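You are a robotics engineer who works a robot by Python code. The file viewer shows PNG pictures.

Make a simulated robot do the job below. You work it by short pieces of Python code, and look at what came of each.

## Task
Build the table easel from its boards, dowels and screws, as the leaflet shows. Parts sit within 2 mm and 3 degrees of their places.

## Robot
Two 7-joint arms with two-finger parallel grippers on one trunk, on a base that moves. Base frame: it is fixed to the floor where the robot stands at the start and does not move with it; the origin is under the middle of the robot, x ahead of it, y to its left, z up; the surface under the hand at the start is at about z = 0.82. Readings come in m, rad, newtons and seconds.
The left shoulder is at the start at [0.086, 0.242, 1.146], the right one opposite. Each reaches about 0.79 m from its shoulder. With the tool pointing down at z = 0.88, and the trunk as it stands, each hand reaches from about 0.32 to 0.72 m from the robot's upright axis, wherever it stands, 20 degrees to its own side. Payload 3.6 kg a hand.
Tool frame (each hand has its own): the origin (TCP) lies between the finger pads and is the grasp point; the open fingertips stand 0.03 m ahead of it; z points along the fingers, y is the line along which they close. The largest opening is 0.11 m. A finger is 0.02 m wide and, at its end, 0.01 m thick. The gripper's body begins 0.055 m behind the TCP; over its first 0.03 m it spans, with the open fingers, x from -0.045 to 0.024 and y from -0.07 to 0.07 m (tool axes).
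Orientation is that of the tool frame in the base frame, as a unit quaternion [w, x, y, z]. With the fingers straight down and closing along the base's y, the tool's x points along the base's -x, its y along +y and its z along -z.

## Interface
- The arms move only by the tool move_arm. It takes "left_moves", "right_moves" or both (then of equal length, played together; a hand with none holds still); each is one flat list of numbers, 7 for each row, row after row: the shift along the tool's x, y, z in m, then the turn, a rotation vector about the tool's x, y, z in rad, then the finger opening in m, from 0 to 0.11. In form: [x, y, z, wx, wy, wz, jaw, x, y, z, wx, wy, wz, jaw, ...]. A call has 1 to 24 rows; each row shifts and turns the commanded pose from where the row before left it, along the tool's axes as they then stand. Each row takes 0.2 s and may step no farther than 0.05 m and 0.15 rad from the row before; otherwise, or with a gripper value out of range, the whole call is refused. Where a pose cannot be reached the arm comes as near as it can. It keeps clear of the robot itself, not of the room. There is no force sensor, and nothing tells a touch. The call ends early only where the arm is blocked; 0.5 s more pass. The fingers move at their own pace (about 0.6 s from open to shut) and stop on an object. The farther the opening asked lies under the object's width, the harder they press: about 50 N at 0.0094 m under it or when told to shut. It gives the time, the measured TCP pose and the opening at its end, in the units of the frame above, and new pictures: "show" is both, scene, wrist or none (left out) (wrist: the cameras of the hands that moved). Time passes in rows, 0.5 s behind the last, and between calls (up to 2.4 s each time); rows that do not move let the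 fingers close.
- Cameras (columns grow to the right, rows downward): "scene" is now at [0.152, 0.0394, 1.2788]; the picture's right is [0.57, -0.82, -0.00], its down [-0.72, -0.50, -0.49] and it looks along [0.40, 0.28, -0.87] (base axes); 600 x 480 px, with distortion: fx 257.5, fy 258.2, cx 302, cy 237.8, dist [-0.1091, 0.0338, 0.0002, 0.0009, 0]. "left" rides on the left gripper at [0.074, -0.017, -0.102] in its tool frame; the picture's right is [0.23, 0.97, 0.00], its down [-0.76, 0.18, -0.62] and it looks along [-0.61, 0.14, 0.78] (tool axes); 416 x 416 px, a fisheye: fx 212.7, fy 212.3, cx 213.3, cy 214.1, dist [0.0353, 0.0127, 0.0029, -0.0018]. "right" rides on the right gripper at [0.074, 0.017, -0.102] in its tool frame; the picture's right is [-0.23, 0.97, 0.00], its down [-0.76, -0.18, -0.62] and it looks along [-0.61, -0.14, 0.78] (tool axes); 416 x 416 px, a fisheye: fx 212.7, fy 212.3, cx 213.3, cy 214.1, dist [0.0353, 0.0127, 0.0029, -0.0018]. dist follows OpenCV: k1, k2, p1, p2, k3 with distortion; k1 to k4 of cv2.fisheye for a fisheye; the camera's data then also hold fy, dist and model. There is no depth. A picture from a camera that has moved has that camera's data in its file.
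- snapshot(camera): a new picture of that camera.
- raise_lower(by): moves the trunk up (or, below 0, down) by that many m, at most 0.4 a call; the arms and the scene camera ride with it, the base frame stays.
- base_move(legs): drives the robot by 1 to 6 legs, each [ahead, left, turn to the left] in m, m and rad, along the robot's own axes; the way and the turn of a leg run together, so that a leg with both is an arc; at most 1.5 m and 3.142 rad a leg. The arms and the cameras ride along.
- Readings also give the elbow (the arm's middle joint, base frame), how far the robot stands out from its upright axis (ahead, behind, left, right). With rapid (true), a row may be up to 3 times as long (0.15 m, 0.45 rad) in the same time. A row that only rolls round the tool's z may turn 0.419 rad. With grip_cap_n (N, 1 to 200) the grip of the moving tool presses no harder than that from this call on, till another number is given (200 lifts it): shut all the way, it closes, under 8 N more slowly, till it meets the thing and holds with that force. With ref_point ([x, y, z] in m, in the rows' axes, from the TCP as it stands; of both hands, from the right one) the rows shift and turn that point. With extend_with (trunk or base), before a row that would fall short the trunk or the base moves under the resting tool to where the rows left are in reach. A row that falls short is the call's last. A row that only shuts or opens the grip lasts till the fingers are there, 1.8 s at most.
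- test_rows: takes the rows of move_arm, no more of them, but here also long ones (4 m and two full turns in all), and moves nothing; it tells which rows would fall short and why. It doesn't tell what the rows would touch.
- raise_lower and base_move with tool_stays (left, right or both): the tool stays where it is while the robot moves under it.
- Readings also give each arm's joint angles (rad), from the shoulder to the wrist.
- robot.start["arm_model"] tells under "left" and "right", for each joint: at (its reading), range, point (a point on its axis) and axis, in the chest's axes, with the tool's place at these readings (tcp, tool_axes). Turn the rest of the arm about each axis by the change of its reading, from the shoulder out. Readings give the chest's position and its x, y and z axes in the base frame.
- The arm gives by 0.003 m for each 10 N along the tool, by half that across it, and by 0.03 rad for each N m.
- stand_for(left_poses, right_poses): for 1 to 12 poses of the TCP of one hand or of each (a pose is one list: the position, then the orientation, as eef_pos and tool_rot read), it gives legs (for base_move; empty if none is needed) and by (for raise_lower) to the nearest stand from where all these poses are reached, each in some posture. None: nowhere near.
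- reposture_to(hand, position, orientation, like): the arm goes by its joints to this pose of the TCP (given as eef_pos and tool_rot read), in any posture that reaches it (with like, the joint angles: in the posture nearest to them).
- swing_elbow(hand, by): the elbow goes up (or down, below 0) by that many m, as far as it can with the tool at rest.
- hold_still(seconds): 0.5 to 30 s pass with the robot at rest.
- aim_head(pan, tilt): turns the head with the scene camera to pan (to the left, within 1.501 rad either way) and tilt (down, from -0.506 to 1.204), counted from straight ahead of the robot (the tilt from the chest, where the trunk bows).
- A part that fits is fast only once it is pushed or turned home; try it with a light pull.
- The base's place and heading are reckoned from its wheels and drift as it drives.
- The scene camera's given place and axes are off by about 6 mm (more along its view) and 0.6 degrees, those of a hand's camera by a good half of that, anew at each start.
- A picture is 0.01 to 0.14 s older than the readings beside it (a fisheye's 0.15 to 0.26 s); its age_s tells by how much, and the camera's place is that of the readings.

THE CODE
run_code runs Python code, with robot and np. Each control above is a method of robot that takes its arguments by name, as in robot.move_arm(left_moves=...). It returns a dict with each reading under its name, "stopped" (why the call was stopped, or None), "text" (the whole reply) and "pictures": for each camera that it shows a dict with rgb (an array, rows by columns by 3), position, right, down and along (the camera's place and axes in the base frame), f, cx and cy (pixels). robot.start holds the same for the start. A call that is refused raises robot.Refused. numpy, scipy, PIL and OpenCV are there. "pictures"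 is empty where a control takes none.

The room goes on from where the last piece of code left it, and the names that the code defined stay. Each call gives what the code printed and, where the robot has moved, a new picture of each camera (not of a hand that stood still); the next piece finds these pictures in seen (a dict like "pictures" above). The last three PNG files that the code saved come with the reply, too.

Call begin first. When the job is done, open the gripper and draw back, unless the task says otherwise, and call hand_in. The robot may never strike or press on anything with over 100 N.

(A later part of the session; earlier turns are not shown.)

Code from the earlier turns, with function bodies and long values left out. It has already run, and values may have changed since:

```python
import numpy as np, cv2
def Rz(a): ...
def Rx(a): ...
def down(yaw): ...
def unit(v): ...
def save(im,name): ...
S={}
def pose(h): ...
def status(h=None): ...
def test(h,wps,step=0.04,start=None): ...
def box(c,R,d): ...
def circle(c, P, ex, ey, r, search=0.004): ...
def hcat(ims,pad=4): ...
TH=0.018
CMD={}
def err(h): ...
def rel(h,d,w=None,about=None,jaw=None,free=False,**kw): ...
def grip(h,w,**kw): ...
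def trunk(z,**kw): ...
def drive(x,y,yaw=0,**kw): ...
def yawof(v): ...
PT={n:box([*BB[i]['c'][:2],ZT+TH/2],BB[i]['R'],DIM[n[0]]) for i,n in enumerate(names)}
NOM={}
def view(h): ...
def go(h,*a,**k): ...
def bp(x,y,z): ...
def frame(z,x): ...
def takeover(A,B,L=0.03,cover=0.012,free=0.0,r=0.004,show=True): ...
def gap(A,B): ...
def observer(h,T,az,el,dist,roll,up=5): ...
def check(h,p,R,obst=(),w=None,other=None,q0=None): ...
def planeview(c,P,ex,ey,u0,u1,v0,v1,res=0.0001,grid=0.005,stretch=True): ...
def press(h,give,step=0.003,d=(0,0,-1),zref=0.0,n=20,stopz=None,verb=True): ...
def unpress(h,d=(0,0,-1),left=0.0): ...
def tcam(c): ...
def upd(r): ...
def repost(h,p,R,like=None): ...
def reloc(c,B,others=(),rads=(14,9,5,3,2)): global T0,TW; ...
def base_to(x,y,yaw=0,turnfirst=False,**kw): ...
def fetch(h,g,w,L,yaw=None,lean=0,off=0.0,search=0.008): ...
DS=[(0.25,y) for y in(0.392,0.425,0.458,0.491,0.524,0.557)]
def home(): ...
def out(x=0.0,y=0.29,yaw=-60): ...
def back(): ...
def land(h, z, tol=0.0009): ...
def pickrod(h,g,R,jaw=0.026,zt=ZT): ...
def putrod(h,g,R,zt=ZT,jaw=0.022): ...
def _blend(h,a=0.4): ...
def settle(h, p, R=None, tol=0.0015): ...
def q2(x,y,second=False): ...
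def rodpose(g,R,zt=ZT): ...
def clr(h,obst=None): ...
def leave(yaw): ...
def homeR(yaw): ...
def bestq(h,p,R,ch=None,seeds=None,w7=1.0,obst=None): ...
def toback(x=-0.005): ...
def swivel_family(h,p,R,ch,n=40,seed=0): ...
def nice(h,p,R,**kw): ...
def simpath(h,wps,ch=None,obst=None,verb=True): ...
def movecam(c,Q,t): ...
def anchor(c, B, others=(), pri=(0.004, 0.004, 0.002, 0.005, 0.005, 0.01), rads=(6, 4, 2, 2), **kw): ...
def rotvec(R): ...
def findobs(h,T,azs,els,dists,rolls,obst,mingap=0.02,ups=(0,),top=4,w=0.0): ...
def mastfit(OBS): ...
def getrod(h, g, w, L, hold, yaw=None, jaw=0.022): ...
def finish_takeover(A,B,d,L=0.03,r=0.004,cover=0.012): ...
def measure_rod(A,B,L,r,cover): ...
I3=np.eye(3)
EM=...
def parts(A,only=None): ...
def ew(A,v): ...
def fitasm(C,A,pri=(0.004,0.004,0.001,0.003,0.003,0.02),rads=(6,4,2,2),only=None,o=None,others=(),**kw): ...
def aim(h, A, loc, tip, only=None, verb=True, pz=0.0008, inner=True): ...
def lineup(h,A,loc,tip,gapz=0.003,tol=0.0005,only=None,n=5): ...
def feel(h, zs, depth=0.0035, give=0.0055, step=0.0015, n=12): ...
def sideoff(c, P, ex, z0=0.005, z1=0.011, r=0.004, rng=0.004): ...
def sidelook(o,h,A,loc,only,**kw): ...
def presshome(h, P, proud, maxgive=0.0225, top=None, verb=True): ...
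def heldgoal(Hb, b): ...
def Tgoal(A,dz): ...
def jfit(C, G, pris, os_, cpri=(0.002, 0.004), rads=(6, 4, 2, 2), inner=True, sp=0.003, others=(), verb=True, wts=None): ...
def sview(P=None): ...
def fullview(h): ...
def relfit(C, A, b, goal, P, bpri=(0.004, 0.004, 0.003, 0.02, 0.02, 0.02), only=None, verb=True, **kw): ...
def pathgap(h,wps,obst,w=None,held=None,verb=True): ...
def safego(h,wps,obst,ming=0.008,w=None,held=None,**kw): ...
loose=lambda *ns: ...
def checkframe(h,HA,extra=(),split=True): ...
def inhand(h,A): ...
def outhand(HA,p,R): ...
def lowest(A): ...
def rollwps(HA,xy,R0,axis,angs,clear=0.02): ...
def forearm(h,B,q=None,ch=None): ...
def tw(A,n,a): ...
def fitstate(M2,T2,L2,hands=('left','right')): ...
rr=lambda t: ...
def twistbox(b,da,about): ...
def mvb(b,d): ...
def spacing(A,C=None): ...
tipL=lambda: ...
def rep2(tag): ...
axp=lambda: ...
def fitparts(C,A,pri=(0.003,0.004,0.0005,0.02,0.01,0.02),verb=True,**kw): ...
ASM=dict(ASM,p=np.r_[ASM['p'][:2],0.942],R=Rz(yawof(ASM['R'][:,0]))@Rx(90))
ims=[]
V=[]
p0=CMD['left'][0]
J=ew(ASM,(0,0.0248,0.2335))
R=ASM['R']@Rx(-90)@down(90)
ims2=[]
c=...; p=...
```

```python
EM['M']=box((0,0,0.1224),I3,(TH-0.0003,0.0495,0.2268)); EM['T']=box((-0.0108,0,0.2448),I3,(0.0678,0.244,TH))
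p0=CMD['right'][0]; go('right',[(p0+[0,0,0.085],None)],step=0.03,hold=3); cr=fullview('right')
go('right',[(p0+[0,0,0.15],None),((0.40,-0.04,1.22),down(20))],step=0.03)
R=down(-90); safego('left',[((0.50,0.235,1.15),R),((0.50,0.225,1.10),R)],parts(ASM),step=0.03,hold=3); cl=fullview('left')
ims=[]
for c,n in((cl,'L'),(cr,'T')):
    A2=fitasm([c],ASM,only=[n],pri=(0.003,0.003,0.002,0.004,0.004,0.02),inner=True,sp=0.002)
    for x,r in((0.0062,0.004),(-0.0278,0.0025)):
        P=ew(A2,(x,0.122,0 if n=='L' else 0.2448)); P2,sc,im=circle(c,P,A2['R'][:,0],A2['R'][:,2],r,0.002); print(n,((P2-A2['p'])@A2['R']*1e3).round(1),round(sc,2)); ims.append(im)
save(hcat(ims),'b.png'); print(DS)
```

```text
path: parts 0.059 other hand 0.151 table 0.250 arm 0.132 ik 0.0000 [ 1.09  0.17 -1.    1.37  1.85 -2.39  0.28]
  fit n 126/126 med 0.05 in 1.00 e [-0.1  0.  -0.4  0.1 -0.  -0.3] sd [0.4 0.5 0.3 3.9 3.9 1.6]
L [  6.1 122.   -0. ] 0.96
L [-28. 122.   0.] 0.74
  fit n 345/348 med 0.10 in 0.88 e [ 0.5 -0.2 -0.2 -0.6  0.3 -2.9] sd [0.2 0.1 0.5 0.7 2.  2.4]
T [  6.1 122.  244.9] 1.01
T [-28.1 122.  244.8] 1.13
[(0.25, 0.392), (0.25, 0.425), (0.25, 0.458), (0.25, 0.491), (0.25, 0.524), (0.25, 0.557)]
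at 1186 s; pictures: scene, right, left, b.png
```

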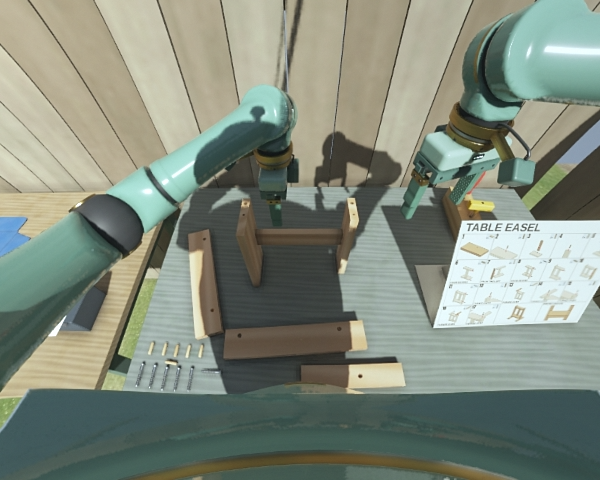

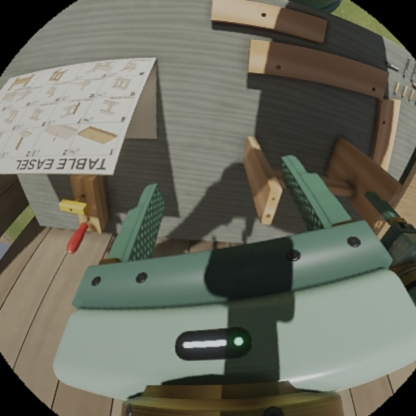

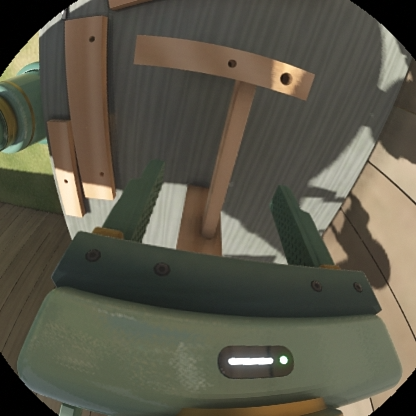

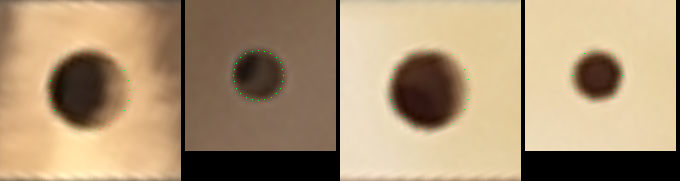

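```python
def hposes(A,H=None):
    s=1 if A=='right' else -1; k=np.sqrt(0.5)
    Rb=Rz(np.degrees(S['robot x, y, heading'][2])); H=bp(0.39,0,S['chest position'][2]-0.25) if H is None else H
    RA=Rb@frame((0,s*k,-k),(0,-s*k,-k)); RB=Rb@frame((0,-s*k,-k),(-1,0,0))
    return H,RA,RB
go('left',[((0.46,0.30,1.17),down(-50)),((0.33,0.46,1.15),down(0),0.022)],step=0.03)
trunk(1.45); drive(0.0,0.22,10); status()
H,RA,RB=hposes('left')
for nm,h,p,R in(('pick1','left',(0.235,0.425,0.85),down(0)),('pick5','left',(0.235,0.557,0.85),down(0)),('HA','left',H-RA[:,2]*0.0265,RA),('HB','right',H-RB[:,2]*0.075,RB),
   ('insL','right',ew(ASM,(0.006,0.122+0.05,0)),down(10)),('insT','right',ew(ASM,(0.006,0.122+0.05,0.245)),down(10))):
    print(nm,end=''); check(h,p,R,parts(ASM))
test('left',[((0.235,0.425,0.85),down(0))]); test('right',[(ew(ASM,(0.006,0.122+0.05,0)),down(10))]);
```

```text
left p [0.2732 0.5681 1.237 ] x [-0.987 -0.159 -0.005] z [ 0.006 -0.002 -1.   ] w 0.0219 q [ 1.29  1.22 -1.32  2.28  2.12 -1.97  1.67] elb [0.0629 0.7693 1.4141]
right p [0.422  0.0868 1.3071] x [-0.872 -0.489 -0.005] z [ 0.006 -0.001 -1.   ] w 0.0893 q [ 1.92  0.85 -1.81  2.02  2.33 -1.79  1.36] elb [ 0.3193 -0.1846  1.5139]
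t 1192.8 base [0.0027 0.2271 0.1678] chest [0.0053 0.2246 1.4484] stopped None
pick1 left q [ 0.55  0.54 -1.58  1.49  0.97 -1.23  1.39] err 0.0001 other hand 0.333 table 0.000 leaflet 0.532 arm 0.550 parts 0.156 arm 0.174
pick5 left q [ 0.55  0.79 -1.51  1.45  1.07 -1.01  1.03] err 0.0001 other hand 0.438 table 0.000 leaflet 0.663 arm 0.679 parts 0.239 arm 0.262
HA left q [ 0.94  0.61 -1.08  1.92  1.81 -1.3  -0.13] err 0.0000 other hand 0.162 table 0.369 leaflet 0.472 arm 0.622 parts 0.127 arm 0.273
HB right q [ 1.42  0.79 -1.58  1.99  2.02 -0.92  1.29] err 0.0000 other hand 0.228 table 0.372 leaflet 0.353 arm 0.276 parts 0.147 arm 0.279
insL right q [ 1.41 -0.03 -1.82  0.84  2.04 -1.51  1.33] err 0.0000 other hand 0.209 table 0.264 leaflet 0.416 arm 0.347 parts 0.039 arm 0.190
insT right q [ 1.45  0.7  -1.83  1.46  1.91 -1.44  1.2 ] err 0.0000 other hand 0.440 table 0.264 leaflet 0.176 arm 0.235 parts 0.039 arm 0.190
3 every row is in reach
2 every row is in reach
at 1193 s; pictures: scene, right, left
```

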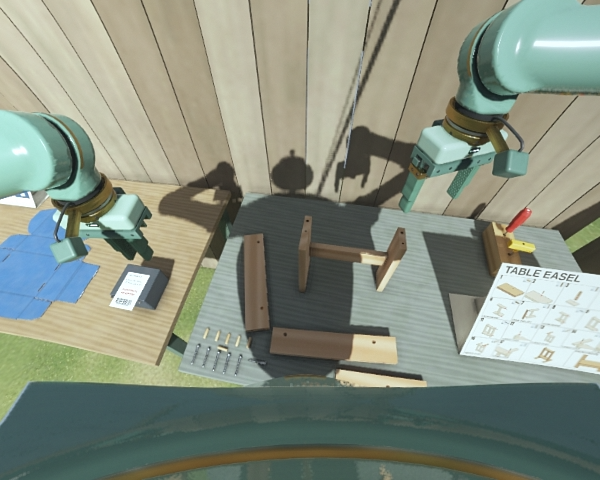

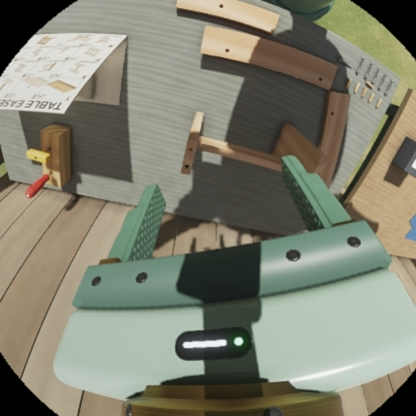

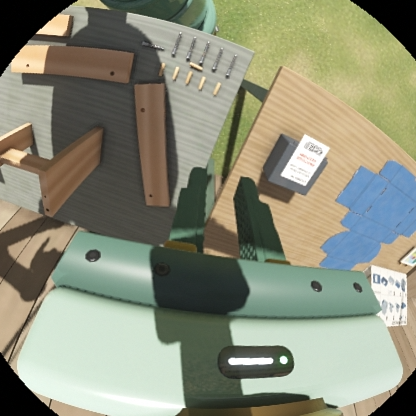

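```python
PT.pop('T',None); PT.pop('M',None); PT.pop('L',None)
def relocate(C,names,withasm=True):
    global ASM
    B=[PT[n] for n in names]; reloc(C,B,[PT[n] for n in PT if n not in names]+parts(ASM),rads=(12,8,5,3,2))
go('left',[((0.30,0.42,1.02),down(0))],hold=2); relocate(view('left'),['U1','U2'])
c=fullview('left'); A2=fitasm([c],ASM,pri=(0.005,0.005,0.0005,0.002,0.002,0.02),inner=True); print(A2['p'],yawof(A2['R'][:,0]))
im=getrod('left',DS[1],0,0.03,-0.015); save(im,'a.png')
```

```text
fit n 201/201 med 0.09 in 0.95 e [-1.4 -0.4 -0.4  0.1  0.1 13. ] sd [0.1 0.2 0.6 1.9 2.  1.1]
  fit n 81/90 med 0.11 in 0.98 e [  0.9  -2.   -0.    0.1   0.1 -16.6] sd [0.7 0.6 0.5 2.  2.  2.9]
[0.5172 0.3025 0.942 ] 0.2574570467082152
 rod [0.2496 0.4262 0.824 ] -0.5 0.26
  cyl n 50 med 0.38 c [249.4 426.  824.1] a [1.    0.004 0.   ]
 picked; off by [-1.8  1.8  0.7] width 0.0062
at 1201 s; pictures: scene, left, a.png
```

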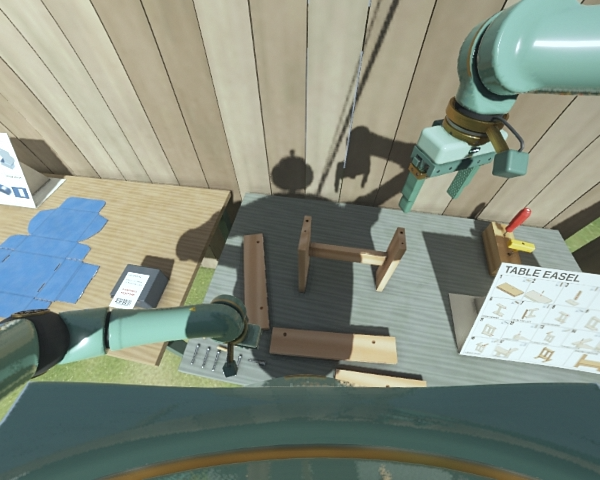

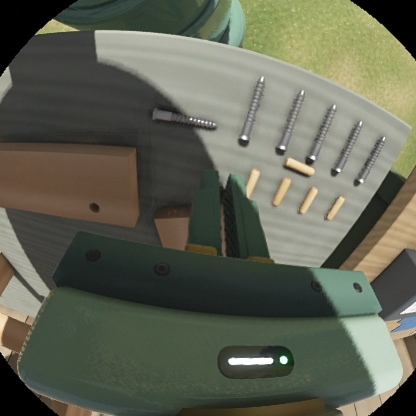

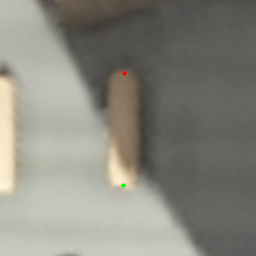

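```python
ASM=dict(A2,p=np.r_[A2['p'][:2],0.942],R=Rz(yawof(A2['R'][:,0]))@Rx(90))
def tohandover():
    H,RA,RB=hposes('left'); obst=parts(ASM)
    go('right',[(H-RB[:,2]*0.14,RB,0.022)],step=0.035)
    p=CMD['left'][0]; safego('left',[((p[0]+0.02,p[1],1.12),None),(H-RA[:,2]*0.0265,RA)],obst,step=0.03,hold=2)
    go('right',[(H-RB[:,2]*0.075,RB)],step=0.025,hold=3)
tohandover()
d,im=takeover('left','right'); save(im,'a.png')
```

```text
path: parts 0.119 other hand 0.089 table 0.059 arm 0.174 ik 0.0000 [ 0.9   0.59 -1.03  1.93  1.81 -1.35 -0.11]
  cyl n 45 med 0.18 c [ 0.7  0.7 59.9] a [-0.002  0.005  1.   ]
 shift [ 0.7  0.7 26.9]
at 1211 s; pictures: scene, right, left, a.png
```

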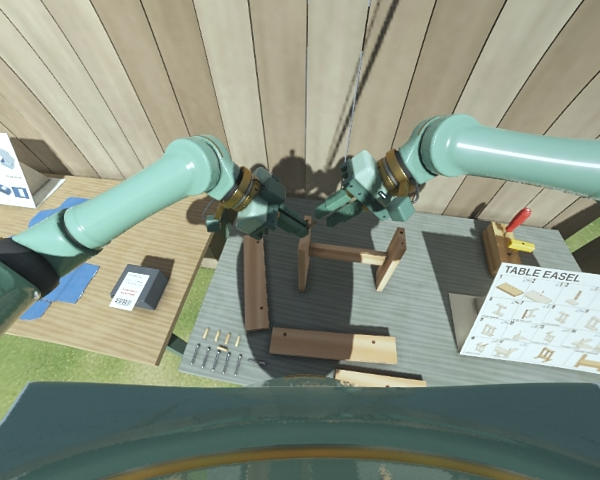

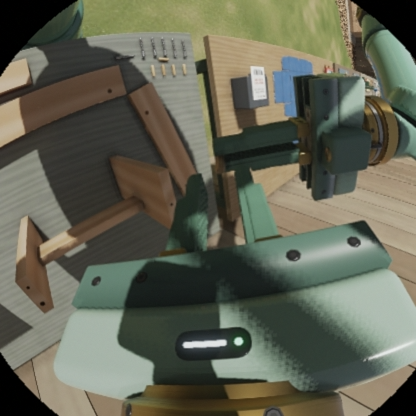

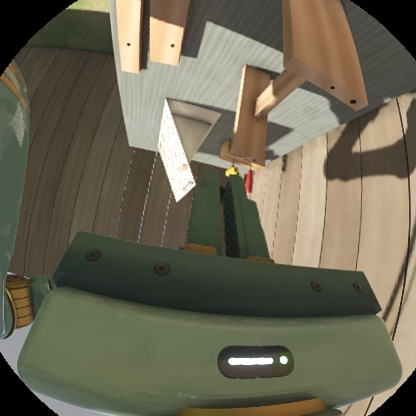

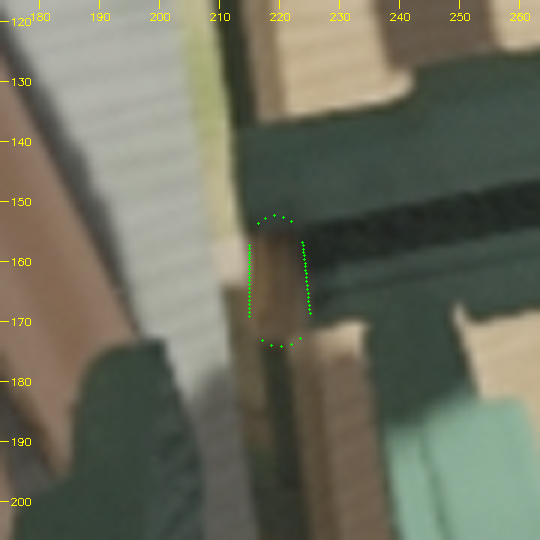

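```python
tip,axis,im,ct=finish_takeover('left','right',d); save(im,'a.png')
```

```text
taken 0.0062
  fit n 29/55 med 0.45 in 0.62 e [ 2.   0.8 -0.1 -0.   0.2  0.2] sd [0.8 1.7 0.7 4.  4.  4. ]
  cyl n 16 med 0.14 c [ 0.8  0.  31.8] a [ 0.009 -0.     1.   ]
 tip [ 1.   0.  46.8] axis [ 0.009 -0.     1.   ]
at 1215 s; pictures: scene, right, left, a.png
```

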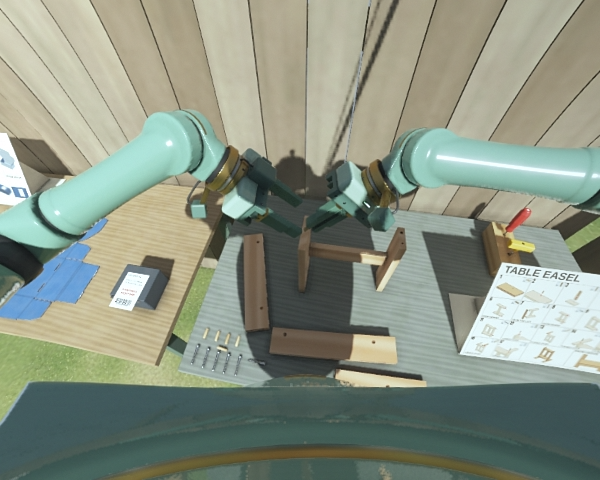

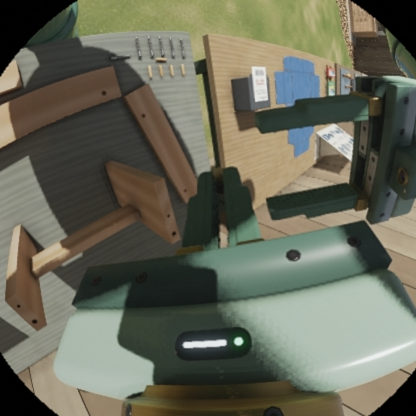

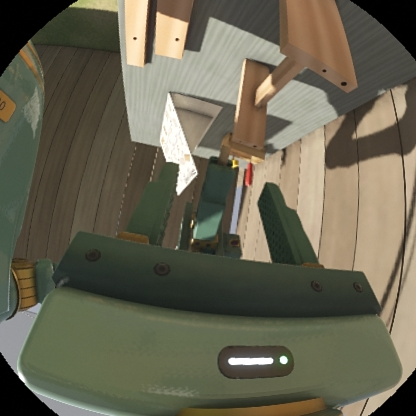

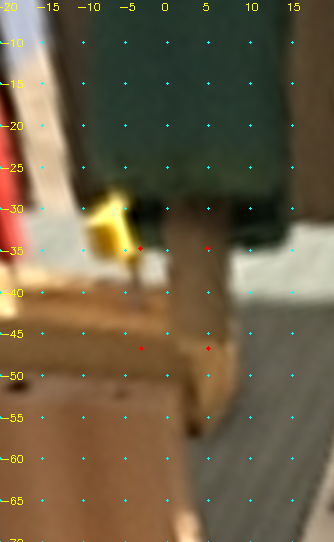

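```python
tip=np.array([0.001,0,0.047]); loc=(0.0061,0.122,0); P=ew(ASM,loc); R=down(0)
go('left',[((0.33,0.48,1.22),Rx(-50)@down(0),0.0)],step=0.035)
safego('right',[((0.42,0.24,1.21),R),(P+[0,0,0.04]-R@tip,R),(P+[0,0,0.008]-R@tip,R)],parts(ASM),step=0.03,hold=2)
d,A2,c=lineup('right',ASM,loc,tip,gapz=0.004,only=['L'],n=3)
o=findobs('left',P+[0,0,0.008],(-90,-80),(20,30),(0.15,0.18),(-90,-60,90,-120),parts(ASM)+loose(),ups=(0,10),top=6,mingap=0.015)
```

```text
path: parts 0.025 other hand 0.128 table 0.269 arm 0.186 ik 0.0000 [ 1.46 -0.04 -1.92  0.85  2.13 -1.46  1.47]
  hole from tip [-2.  -0.1 -5.6]
  hole from tip [-0.7  1.  -3.9]
  hole from tip [ 0.4  0.8 -3. ]
  hole from tip [ 0.7 -0.9 -3.5]
(np.float64(0.07), -90, 30, 0.18, 90, 0, np.float64(0.022), array([ 0.7,  0.4, -0.7,  1.3,  2.1, -1.6, -2.5]))
(np.float64(0.05), -80, 20, 0.18, 90, 0, np.float64(0.036), array([ 0.5,  0.4, -0.7,  1.4,  2.2, -1.3, -2.6]))
(np.float64(0.05), -80, 30, 0.18, 90, 0, np.float64(0.017), array([ 0.6,  0.4, -0.7,  1.5,  2. , -1.3, -2.4]))
(np.float64(0.04), -90, 20, 0.18, 90, 0, np.float64(0.045), array([ 0.6,  0.3, -0.6,  1.1,  2.3, -1.7, -2.6]))
(np.float64(0.04), -80, 20, 0.15, 90, 0, np.float64(0.021), array([ 0.5,  0.4, -0.7,  1.3,  2.1, -1.3, -2.6]))
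(np.float64(0.01), -90, 20, 0.15, 90, 0, np.float64(0.022), array([ 0.6,  0.3, -0.6,  1.1,  2.2, -1.6, -2.7]))
at 1224 s; pictures: scene, right, left
```

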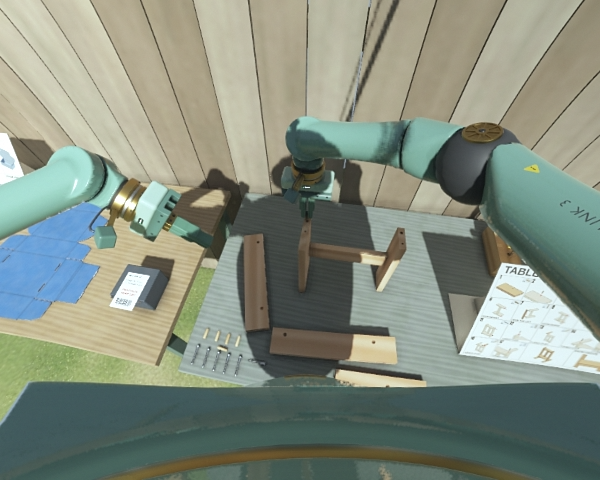

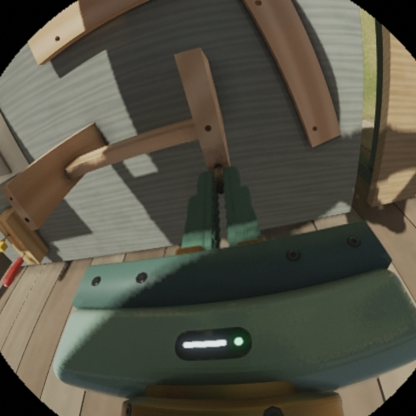

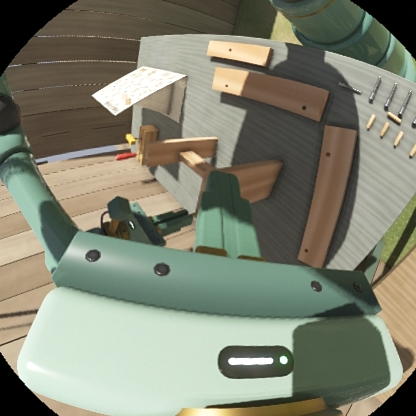

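```python
p,R=observer('left',P+[0,0,0.008],-88,22,0.17,90,0); pm,Rm_=observer('left',P+[-0.06,0.08,0.07],-88,30,0.17,0,0)
safego('left',[((0.38,0.48,1.2),Rm_),(p+[0,0.07,0.04],R),(p,R)],parts(ASM)+loose(),step=0.03,hold=3)
def side(loc,only,o='left',ex=None,show=True):
    c=fullview(o); P=ew(ASM,loc); Al=fitasm(c,ASM,pri=(0.003,0.003,0.002,0.003,0.003,0.005),only=only,o=P,inner=True,sp=0.002,verb=True); Pl=ew(Al,loc)
    v=Pl-c['position']; ex=unit(np.cross(v,[0,0,1]))
    im=planeview(c,Pl,ex,(0,0,1),-0.018,0.018,-0.010,0.032,0.00008); return c,Pl,ex,im
c,Pl,ex,im=side(loc,['L']); print(ex); save(im,'b.png')
```

```text
path: parts 0.036 other hand 0.033 table 0.260 arm 0.128 ik 0.0003 [ 0.57  0.28 -0.51  1.19  2.15 -1.65 -2.54]
  fit n 376/384 med 0.10 in 0.98 e [-2.3 -0.6 -0.3 -1.7  2.4 -4.3] sd [0.1 0.3 0.1 1.2 0.9 3.5]
[-0.9997 -0.0256  0.    ]
at 1231 s; pictures: scene, left, b.png
```

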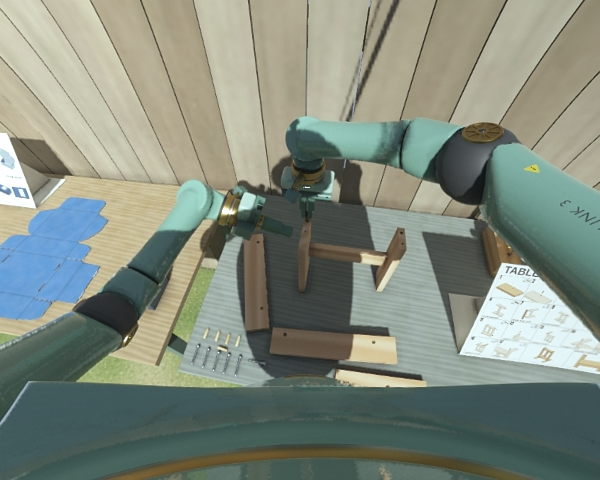

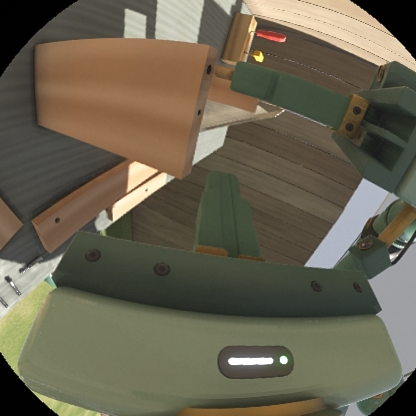

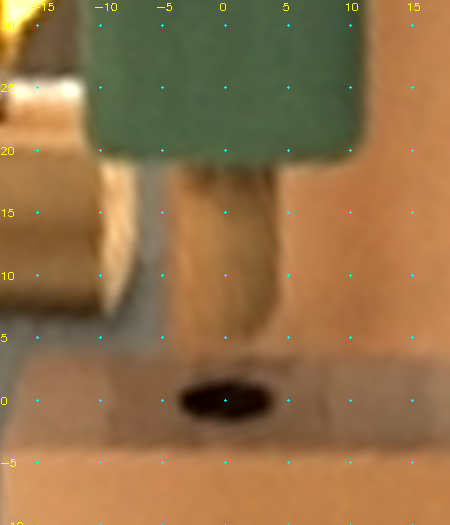

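```python
print(pose('right')[0])
rel('right',(0,-0.0006,-0.002),hold=2); d,A2,c=aim('right',ASM,loc,tip,['L'],verb=False); print(d*1e3)
zs=P[2]+0.0485
ok=feel('right',zs,depth=0.004,give=0.006); print(ok,err('right')[0]*1e3)
c,Pl,ex,im=side(loc,['L']); save(im,'b.png')
```

```text
[0.5215 0.3057 1.1166]
[ 0.3025 -1.0847 -2.403 ]
  depth/give -0.4/-0.8 0.7/-0.4 3.3/-1.5 4.1/-0.8
True [ 0.6023  0.223  -0.8366]
  fit n 370/385 med 0.10 in 0.98 e [-2.5 -1.  -0.3 -1.5  2.4 -3.7] sd [0.1 0.3 0.1 1.2 0.9 3.4]
at 1234 s; pictures: scene, right, b.png
```

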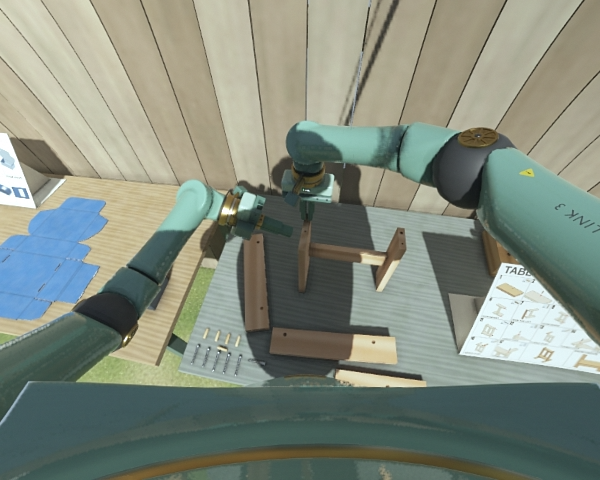

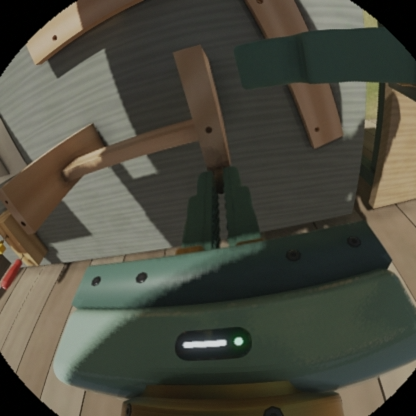

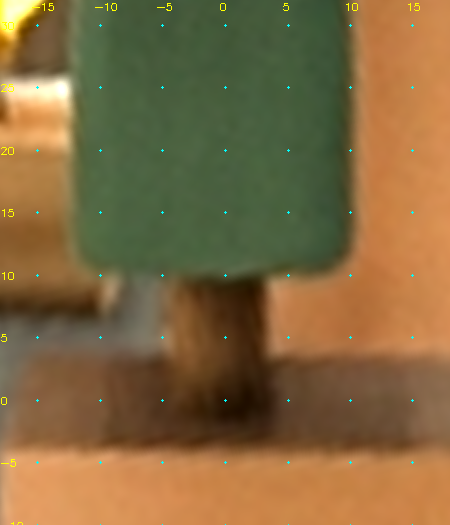

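```python
src='''
def drivedowel(h,zface,zs,proud=0.0105,maxgive=0.0212,yoff=0.0045):
    press(h,0.009,step=0.0025,zref=zs,stopz=-0.0095); unpress(h)
    p,R=pose(h); e=err(h)[0]; xy=CMD[h][0]+e*0.7
    grip(h,0.02); rel(h,(0,0,zface+0.03+0.030-CMD[h][0][2]),step=0.015,hold=0); grip(h,0.0)
    q=xy+CMD[h][1][:,1]*yoff; go(h,[((q[0],q[1],zface+0.03+0.024),None)],step=0.015,hold=1,free=False,test=False); zref=zface+0.03; log=[]
    for i in range(30):
        e=err(h)[0][2]; st=0.003 if e<0.015 else min(0.0015,maxgive-e+0.0004)
        rel(h,(0,0,-st),hold=1); e=err(h)[0][2]; z=pose(h)[0][2]-zref; log.append('%.1f/%.1f'%(z*1e3,e*1e3))
        if e>maxgive-0.0004 or S[h+'_width']>0.001: break
        if z<proud and e>0.016: break
    print('  proud/give',' '.join(log),'lat',(err(h)[0][:2]*1e3).round(1),(err(h)[1]*1e3).round(0),'w',S[h+'_width'])
    unpress(h); w=S[h+'_width']
    if w>0.001: grip(h,0.02)
    rel(h,(0,0,0.035),free=True,hold=2)
'''
open('helpers23.py','w').write(src); exec(src)
drivedowel('right',1.064,zs)
c,Pl,ex,im=side(loc,['L']); save(im,'b.png')
```

```text
(z,give) -5.6/0.2 -6.6/1.7 -7.8/3.0 -9.6/3.7 lat [-0.6 -0.4]
  proud/give 22.6/1.6 22.9/4.9 21.8/6.8 19.3/7.3 18.6/9.6 16.9/10.9 16.4/13.4 13.1/13.1 13.0/16.0 11.9/16.4 11.5/17.5 10.9/18.4 10.4/19.4 lat [ 1.4 -0.1] [-3. -3. -0.] w 0.0
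  fit n 343/384 med 0.12 in 0.98 e [-1.8 -0.4 -0.6 -2.6  3.  -4.7] sd [0.1 0.4 0.2 1.2 0.9 3.6]
at 1247 s; pictures: scene, right, b.png
```

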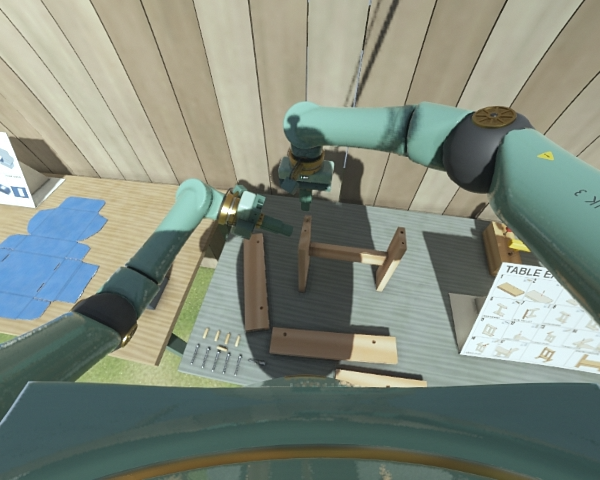

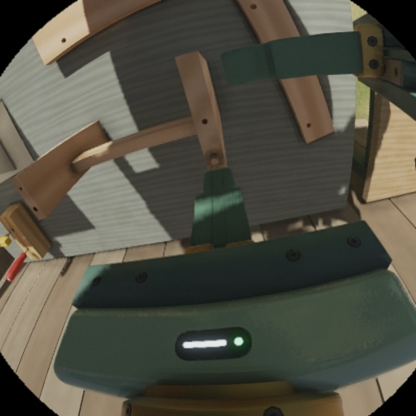

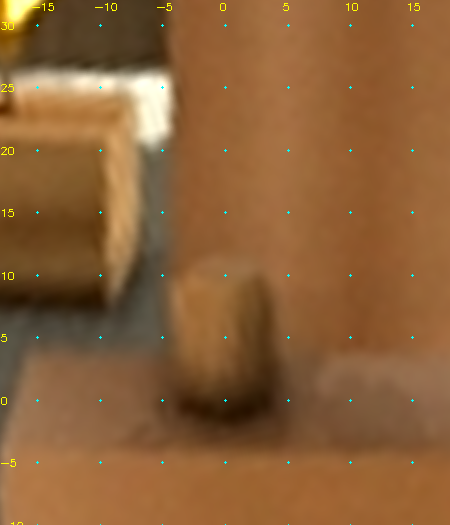

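```python
def leftaway():
    p,R=CMD['left']; pm,Rm_=observer('left',np.array([0.46,0.385,1.14]),-88,30,0.17,0,0)
    safego('left',[(p-R[:,2]*0.07+[0,0,0.03],R),((0.37,0.49,1.2),Rm_),((0.30,0.47,1.12),down(0),0.022)],parts(ASM)+loose(),step=0.035)
p=CMD['right'][0]; go('right',[(p+[0,0,0.04],None),((0.42,0.10,1.24),down(10),0.022)],step=0.035)
leftaway()
im=getrod('left',DS[2],0,0.03,-0.015); tohandover()
d,im2=takeover('left','right'); save(hcat([im,im2]),'a.png')
```

```text
path: parts 0.053 other hand 0.233 table 0.270 arm 0.219 ik 0.0003 [ 0.94  0.84 -1.32  2.13  1.72 -1.94  1.71]
 rod [0.2492 0.4596 0.824 ] -0.5 0.21
  cyl n 50 med 0.53 c [248.4 459.7 824.1] a [ 0.999 -0.036  0.   ]
 picked; off by [ 1.2 -0.  -0.4] width 0.0062
  path: parts 0.120 other hand 0.088 table 0.059 arm 0.173 ik 0.0000 [ 0.83  0.55 -0.95  1.93  1.8  -1.43 -0.1 ]
  cyl n 44 med 0.41 c [-1.6  1.1 62. ] a [0.009 0.025 1.   ]
 shift [-1.7  0.7 29. ]
at 1272 s; pictures: scene, right, left, a.png
```

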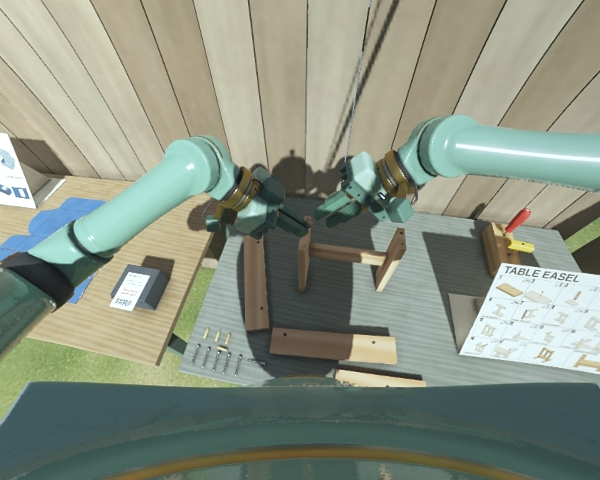

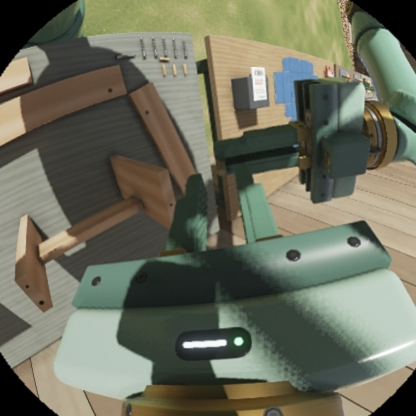

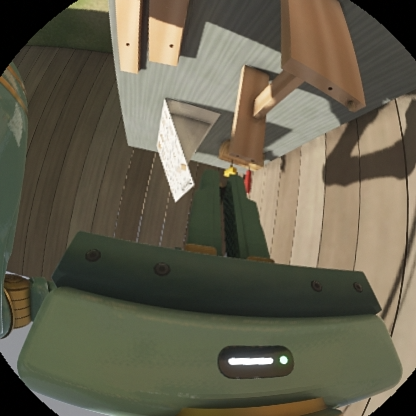

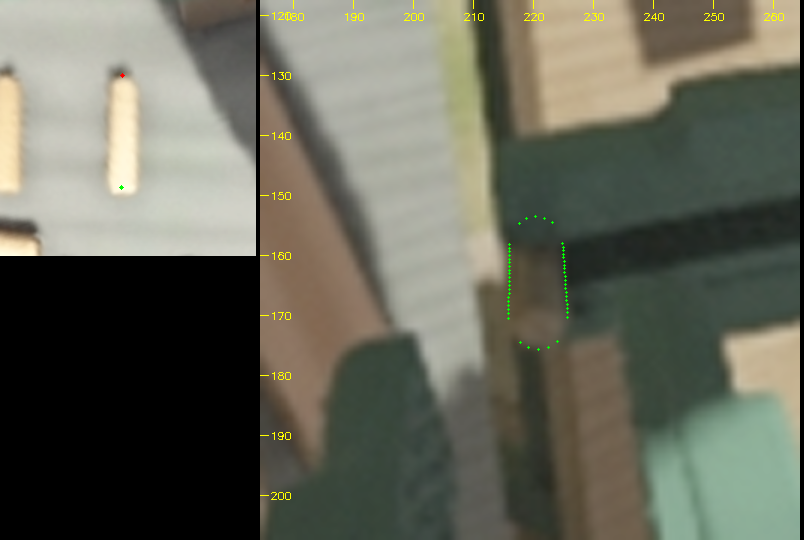

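```python
def take(d,r=0.004):
    B,A='right','left'; R=CMD[B][1]; lat=d-R[:,2]*(d@R[:,2])
    rel(B,lat+R[:,2]*(d@R[:,2]-0.016),hold=1); rel(B,R[:,2]*0.016,step=0.008,hold=2)
    w=grip(B,0.0); print(' taken',w)
    if w<0.0035: raise RuntimeError('missed')
    grip(A,0.04); RA=CMD[A][1]; rel(A,-RA[:,2]*0.05-RA[:,0]*0.02,free=True,hold=1)
take(d)
tip=np.array([0.0005,0,0.047]); loc=(0.0061,0.122,0.2448); P=ew(ASM,loc); R=down(90)
safego('right',[((0.44,0.12,1.21),down(45)),(P+[0,0,0.04]-R@tip,R),(P+[0,0,0.008]-R@tip,R)],parts(ASM),step=0.03,hold=2)
d,A2,c=lineup('right',ASM,loc,tip,gapz=0.004,only=['T'],n=2)
o=findobs('left',P+[0,0,0.008],(0,-10,-20),(20,30),(0.15,0.18,0.21),(-90,-60,90,60,-120,120),parts(ASM)+loose(),ups=(0,10),top=6,mingap=0.015)
```

```text
taken 0.0061
  path: parts 0.025 other hand 0.044 table 0.269 arm 0.170 ik 0.0000 [ 1.43  0.71 -1.79  1.47  1.91 -1.47 -0.2 ]
  hole from tip [ 0.   0.1 -8.1]
  hole from tip [ 0.1  0.3 -3.1]
(np.float64(-0.23), -20, 20, 0.15, -90, 0, np.float64(0.038), array([ 0.2, -0.4, -0.6,  1.1, -0.6, -0.4,  2.3]))
(np.float64(-0.24), -20, 30, 0.15, -120, 0, np.float64(0.036), array([ 0.2, -0.4, -0.7,  1.1, -0.4, -0.6,  2.8]))
(np.float64(-0.25), -10, 20, 0.15, -90, 0, np.float64(0.033), array([ 0.2, -0.4, -0.8,  1.1, -0.9, -0.7,  2.9]))
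(np.float64(-0.26), -20, 20, 0.15, -90, 10, np.float64(0.032), array([ 0.3, -0.4, -0.6,  1. , -0. , -0.3,  1.7]))
(np.float64(-0.27), -10, 20, 0.15, -90, 10, np.float64(0.029), array([ 0.3, -0.4, -0.7,  1. , -0.8, -0.4,  2.6]))
(np.float64(-0.29), -20, 30, 0.15, -90, 0, np.float64(0.027), array([ 0.3, -0.4, -0.7,  1.2, -0.3, -0.7,  2.1]))
at 1281 s; pictures: scene, right, left
```

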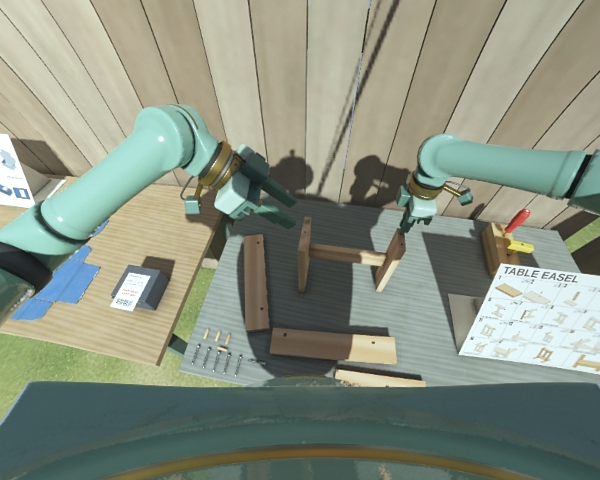

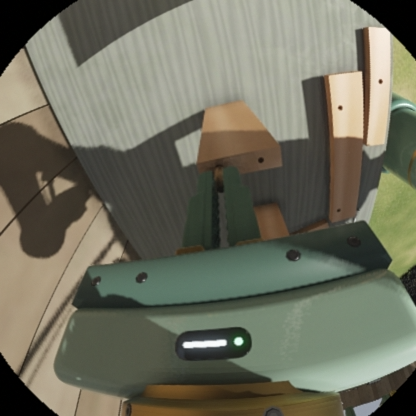

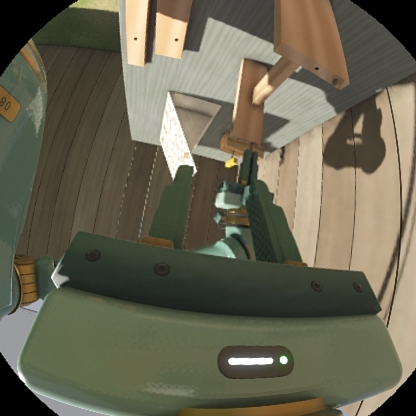

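```python
R=down(25); go('right',[(P+[0,0,0.007]-R@tip,R)],hold=2)
o=findobs('left',P+[0,0,0.008],(-65,),(20,30,40),(0.17,0.2,0.23),(-90,-60,90,60,-120,120,180),parts(ASM)+loose(),ups=(0,10),top=6,mingap=0.015)
```

```text
(np.float64(0.1), -65, 20, 0.2, 90, 0, np.float64(0.054), array([ 0.7,  0.1, -1.3,  1.4,  1. , -0.4, -1.8]))
(0.1, -65, 20, 0.2, 120, 0, np.float64(0.047), array([ 0.8,  0.1, -1.5,  1.4,  1. , -0.2, -2.2]))
(np.float64(0.09), -65, 30, 0.2, 120, 0, np.float64(0.05), array([ 0.7,  0.1, -1.3,  1.4,  1. , -0.6, -2.1]))
(np.float64(0.08), -65, 20, 0.17, 90, 0, np.float64(0.035), array([ 0.7,  0. , -1.3,  1.3,  1.1, -0.3, -1.8]))
(np.float64(0.05), -65, 30, 0.2, 120, 10, np.float64(0.036), array([ 0.7,  0.1, -1.3,  1.4,  0.5, -0.5, -1.8]))
(np.float64(0.04), -65, 20, 0.17, 120, 0, np.float64(0.022), array([ 0.8,  0. , -1.6,  1.2,  1. , -0.1, -2.2]))
at 1283 s; pictures: scene, right
```

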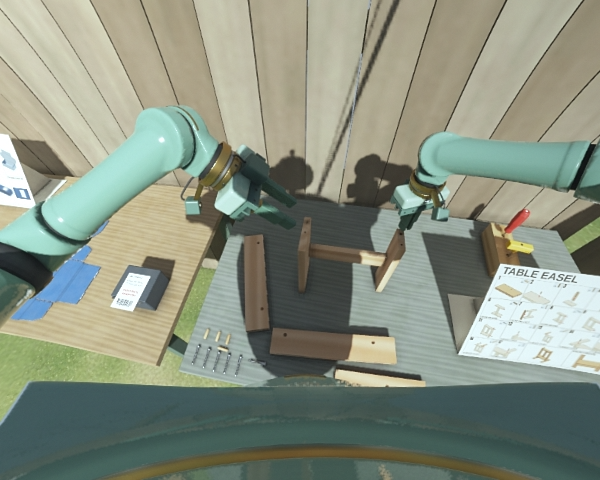

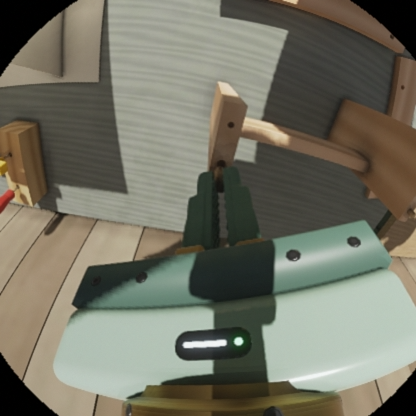

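```python
p,R=observer('left',P+[0,0,0.008],-65,30,0.19,90,0); pm,Rm_=observer('left',np.array([0.44,0.24,1.17]),-75,35,0.19,0,0)
safego('left',[((0.35,0.36,1.22),Rm_,0.0),(p+[-0.02,0.06,0.05],R),(p,R)],parts(ASM)+loose(),step=0.03,hold=3)
d,A2,c=lineup('right',ASM,loc,tip,gapz=0.004,only=['T'],n=1)
c,Pl,ex,im=side(loc,['T']); print(ex); save(im,'b.png')
```

```text
path: parts 0.043 other hand 0.032 table 0.270 arm 0.130 ik 0.0000 [ 0.65 -0.02 -1.14  1.41  0.99 -0.79 -1.61]
  hole from tip [-1.4  0.8 -6.8]
  hole from tip [-0.9  0.8 -4.9]
  fit n 388/436 med 0.19 in 0.72 e [-1.1  0.5  0.1 -0.4  0.2  1.7] sd [0.2 0.3 0.3 1.6 1.1 4. ]
[-0.9057 -0.424   0.    ]
at 1288 s; pictures: scene, left, b.png
```

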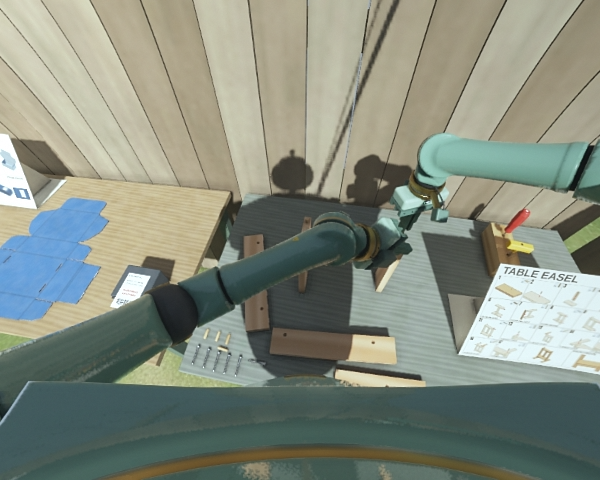

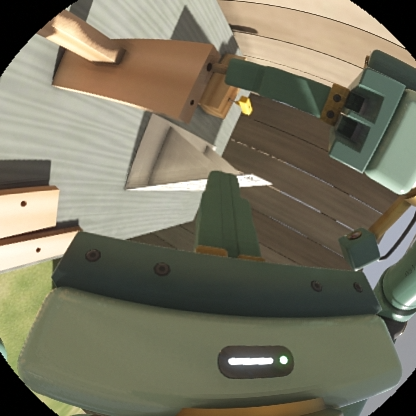

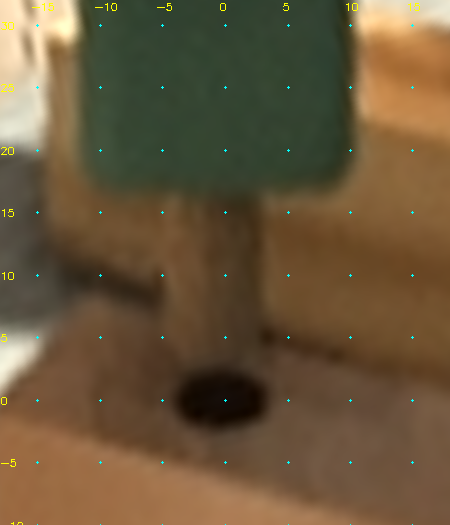

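```python
rel('right',(d[0],d[1],-0.002),hold=2); d,A2,c=aim('right',ASM,loc,tip,['T'],verb=False); print(d*1e3)
if np.hypot(d[0],d[1])>0.0007: rel('right',(d[0]*0.7,d[1]*0.7,0),hold=2); d,A2,c=aim('right',ASM,loc,tip,['T'],verb=False); print(d*1e3)
zs=P[2]+0.047
ok=feel('right',zs,depth=0.004,give=0.006); print(ok,err('right')[0]*1e3)
if ok: drivedowel('right',1.064,zs)
c,Pl,ex,im=side(loc,['T']); save(im,'b.png')
```

```text
[ 0.877  -0.0603 -3.2008]
[ 0.418   0.052  -3.1932]
  depth/give -0.1/-0.9 0.0/0.5 0.5/1.5 1.9/1.6 1.9/3.1 4.5/2.0
True [ 0.8809 -1.4846  2.043 ]
  (z,give) -5.3/3.7 -4.9/6.6 -7.6/6.4 -10.7/5.8 lat [-0.  -1.1]
STOPPED stopped in row 1 (right hand): the arm was blocked; the commanded pose is now the measured one
Traceback (most recent call last):
  File "code183", line 5, in <module>
    if ok: drivedowel('right',1.064,zs)
           ~~~~~~~~~~^^^^^^^^^^^^^^^^^^
RuntimeError: stopped
at 1304 s; pictures: scene, right
```

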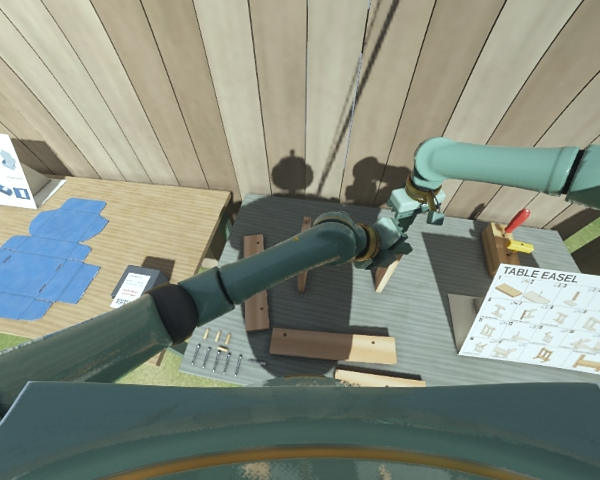

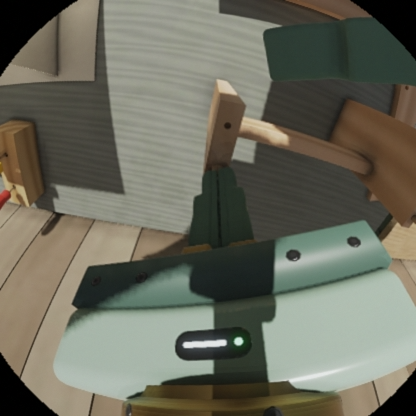

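```python
status('right')
if S['right_width']>0.001: grip('right',0.02)
rel('right',(0,0,0.03),free=True,hold=2,step=0.015)
c,Pl,ex,im=side(loc,['T']); save(im,'b.png')
```

```text
right p [0.5247 0.0628 1.1069] x [-0.906 -0.423 -0.006] z [ 0.01  -0.007 -1.   ] w 0.0 q [ 1.45  0.68 -1.88  1.45  1.89 -1.39  0.92] elb [ 0.3477 -0.1378  1.4108]
t 1304.2 base [0.003  0.2321 0.1538] chest [0.0084 0.2293 1.4524] stopped stopped in row 1 (right hand): the arm was blocked; the commanded pose is now the measured one
  fit n 396/435 med 0.21 in 0.72 e [-2.4  1.2 -0.3 -1.2  0.5  0.3] sd [0.2 0.4 0.3 1.6 1.2 4. ]
at 1305 s; pictures: scene, right, b.png
```

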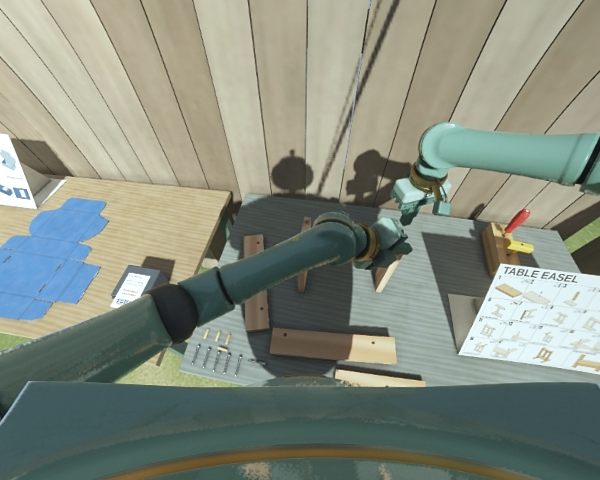

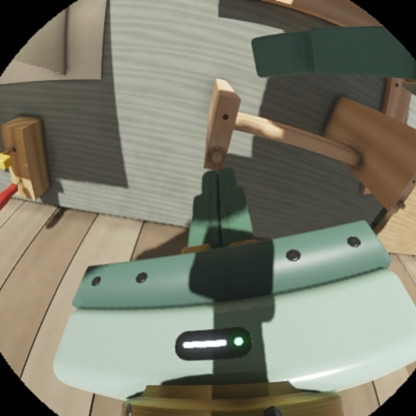

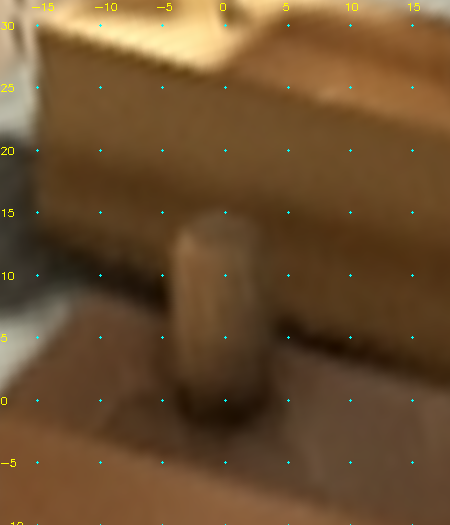

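```python
def presslog(h,q,zface,proud=0.0105,maxgive=0.0212,top=0.016,minlast=0.016):
    go(h,[((q[0],q[1],zface+0.03+top),None)],step=0.015,hold=1,free=False,test=False); zref=zface+0.03; log=[]
    try:
        for i in range(30):
            e=err(h)[0][2]; st=0.003 if e<0.012 else min(0.0015,maxgive-e+0.0004)
            rel(h,(0,0,-st),hold=1); e=err(h)[0][2]; z=pose(h)[0][2]-zref; log.append('%.1f/%.1f'%(z*1e3,e*1e3))
            if e>maxgive-0.0004 or S[h+'_width']>0.001: break
            if z<proud and e>minlast: break
    except RuntimeError: pass
    print('  proud/give',' '.join(log),'lat',(err(h)[0][:2]*1e3).round(1),(err(h)[1]*1e3).round(0),'w',S[h+'_width'],'end %.1f'%((pose(h)[0][2]-zref)*1e3))
    unpress(h)
    if S[h+'_width']>0.001: grip(h,0.02)
    rel(h,(0,0,0.03),free=True,hold=2)
d,A2,c=aim('right',ASM,loc,np.array([0.0008,0,0.03]),['T']); q=CMD['right'][0]+d+CMD['right'][1][:,1]*0.0045
presslog('right',q,1.064)
c,Pl,ex,im=side(loc,['T']); save(im,'b.png')
```

```text
fit n 454/461 med 0.12 in 0.95 e [-3.1  2.5 -0.3 -3.6  0.5 -3.4] sd [0.2 0.1 0.7 0.9 1.4 2.3]
  hole from tip [ -3.1  -2.8 -42.8]
  proud/give 12.0/-1.0 11.9/1.9 11.8/4.8 13.2/9.2 14.1/13.1 14.1/14.6 14.0/16.0 13.7/17.2 11.6/16.6 10.5/17.0 lat [0.8 0.4] [ -1. -10.   0.] w 0.0003 end 10.5
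  fit n 389/436 med 0.20 in 0.72 e [-1.9  1.1 -0.3 -1.4  0.5 -0.1] sd [0.2 0.4 0.3 1.6 1.2 4. ]
at 1313 s; pictures: scene, right, b.png
```

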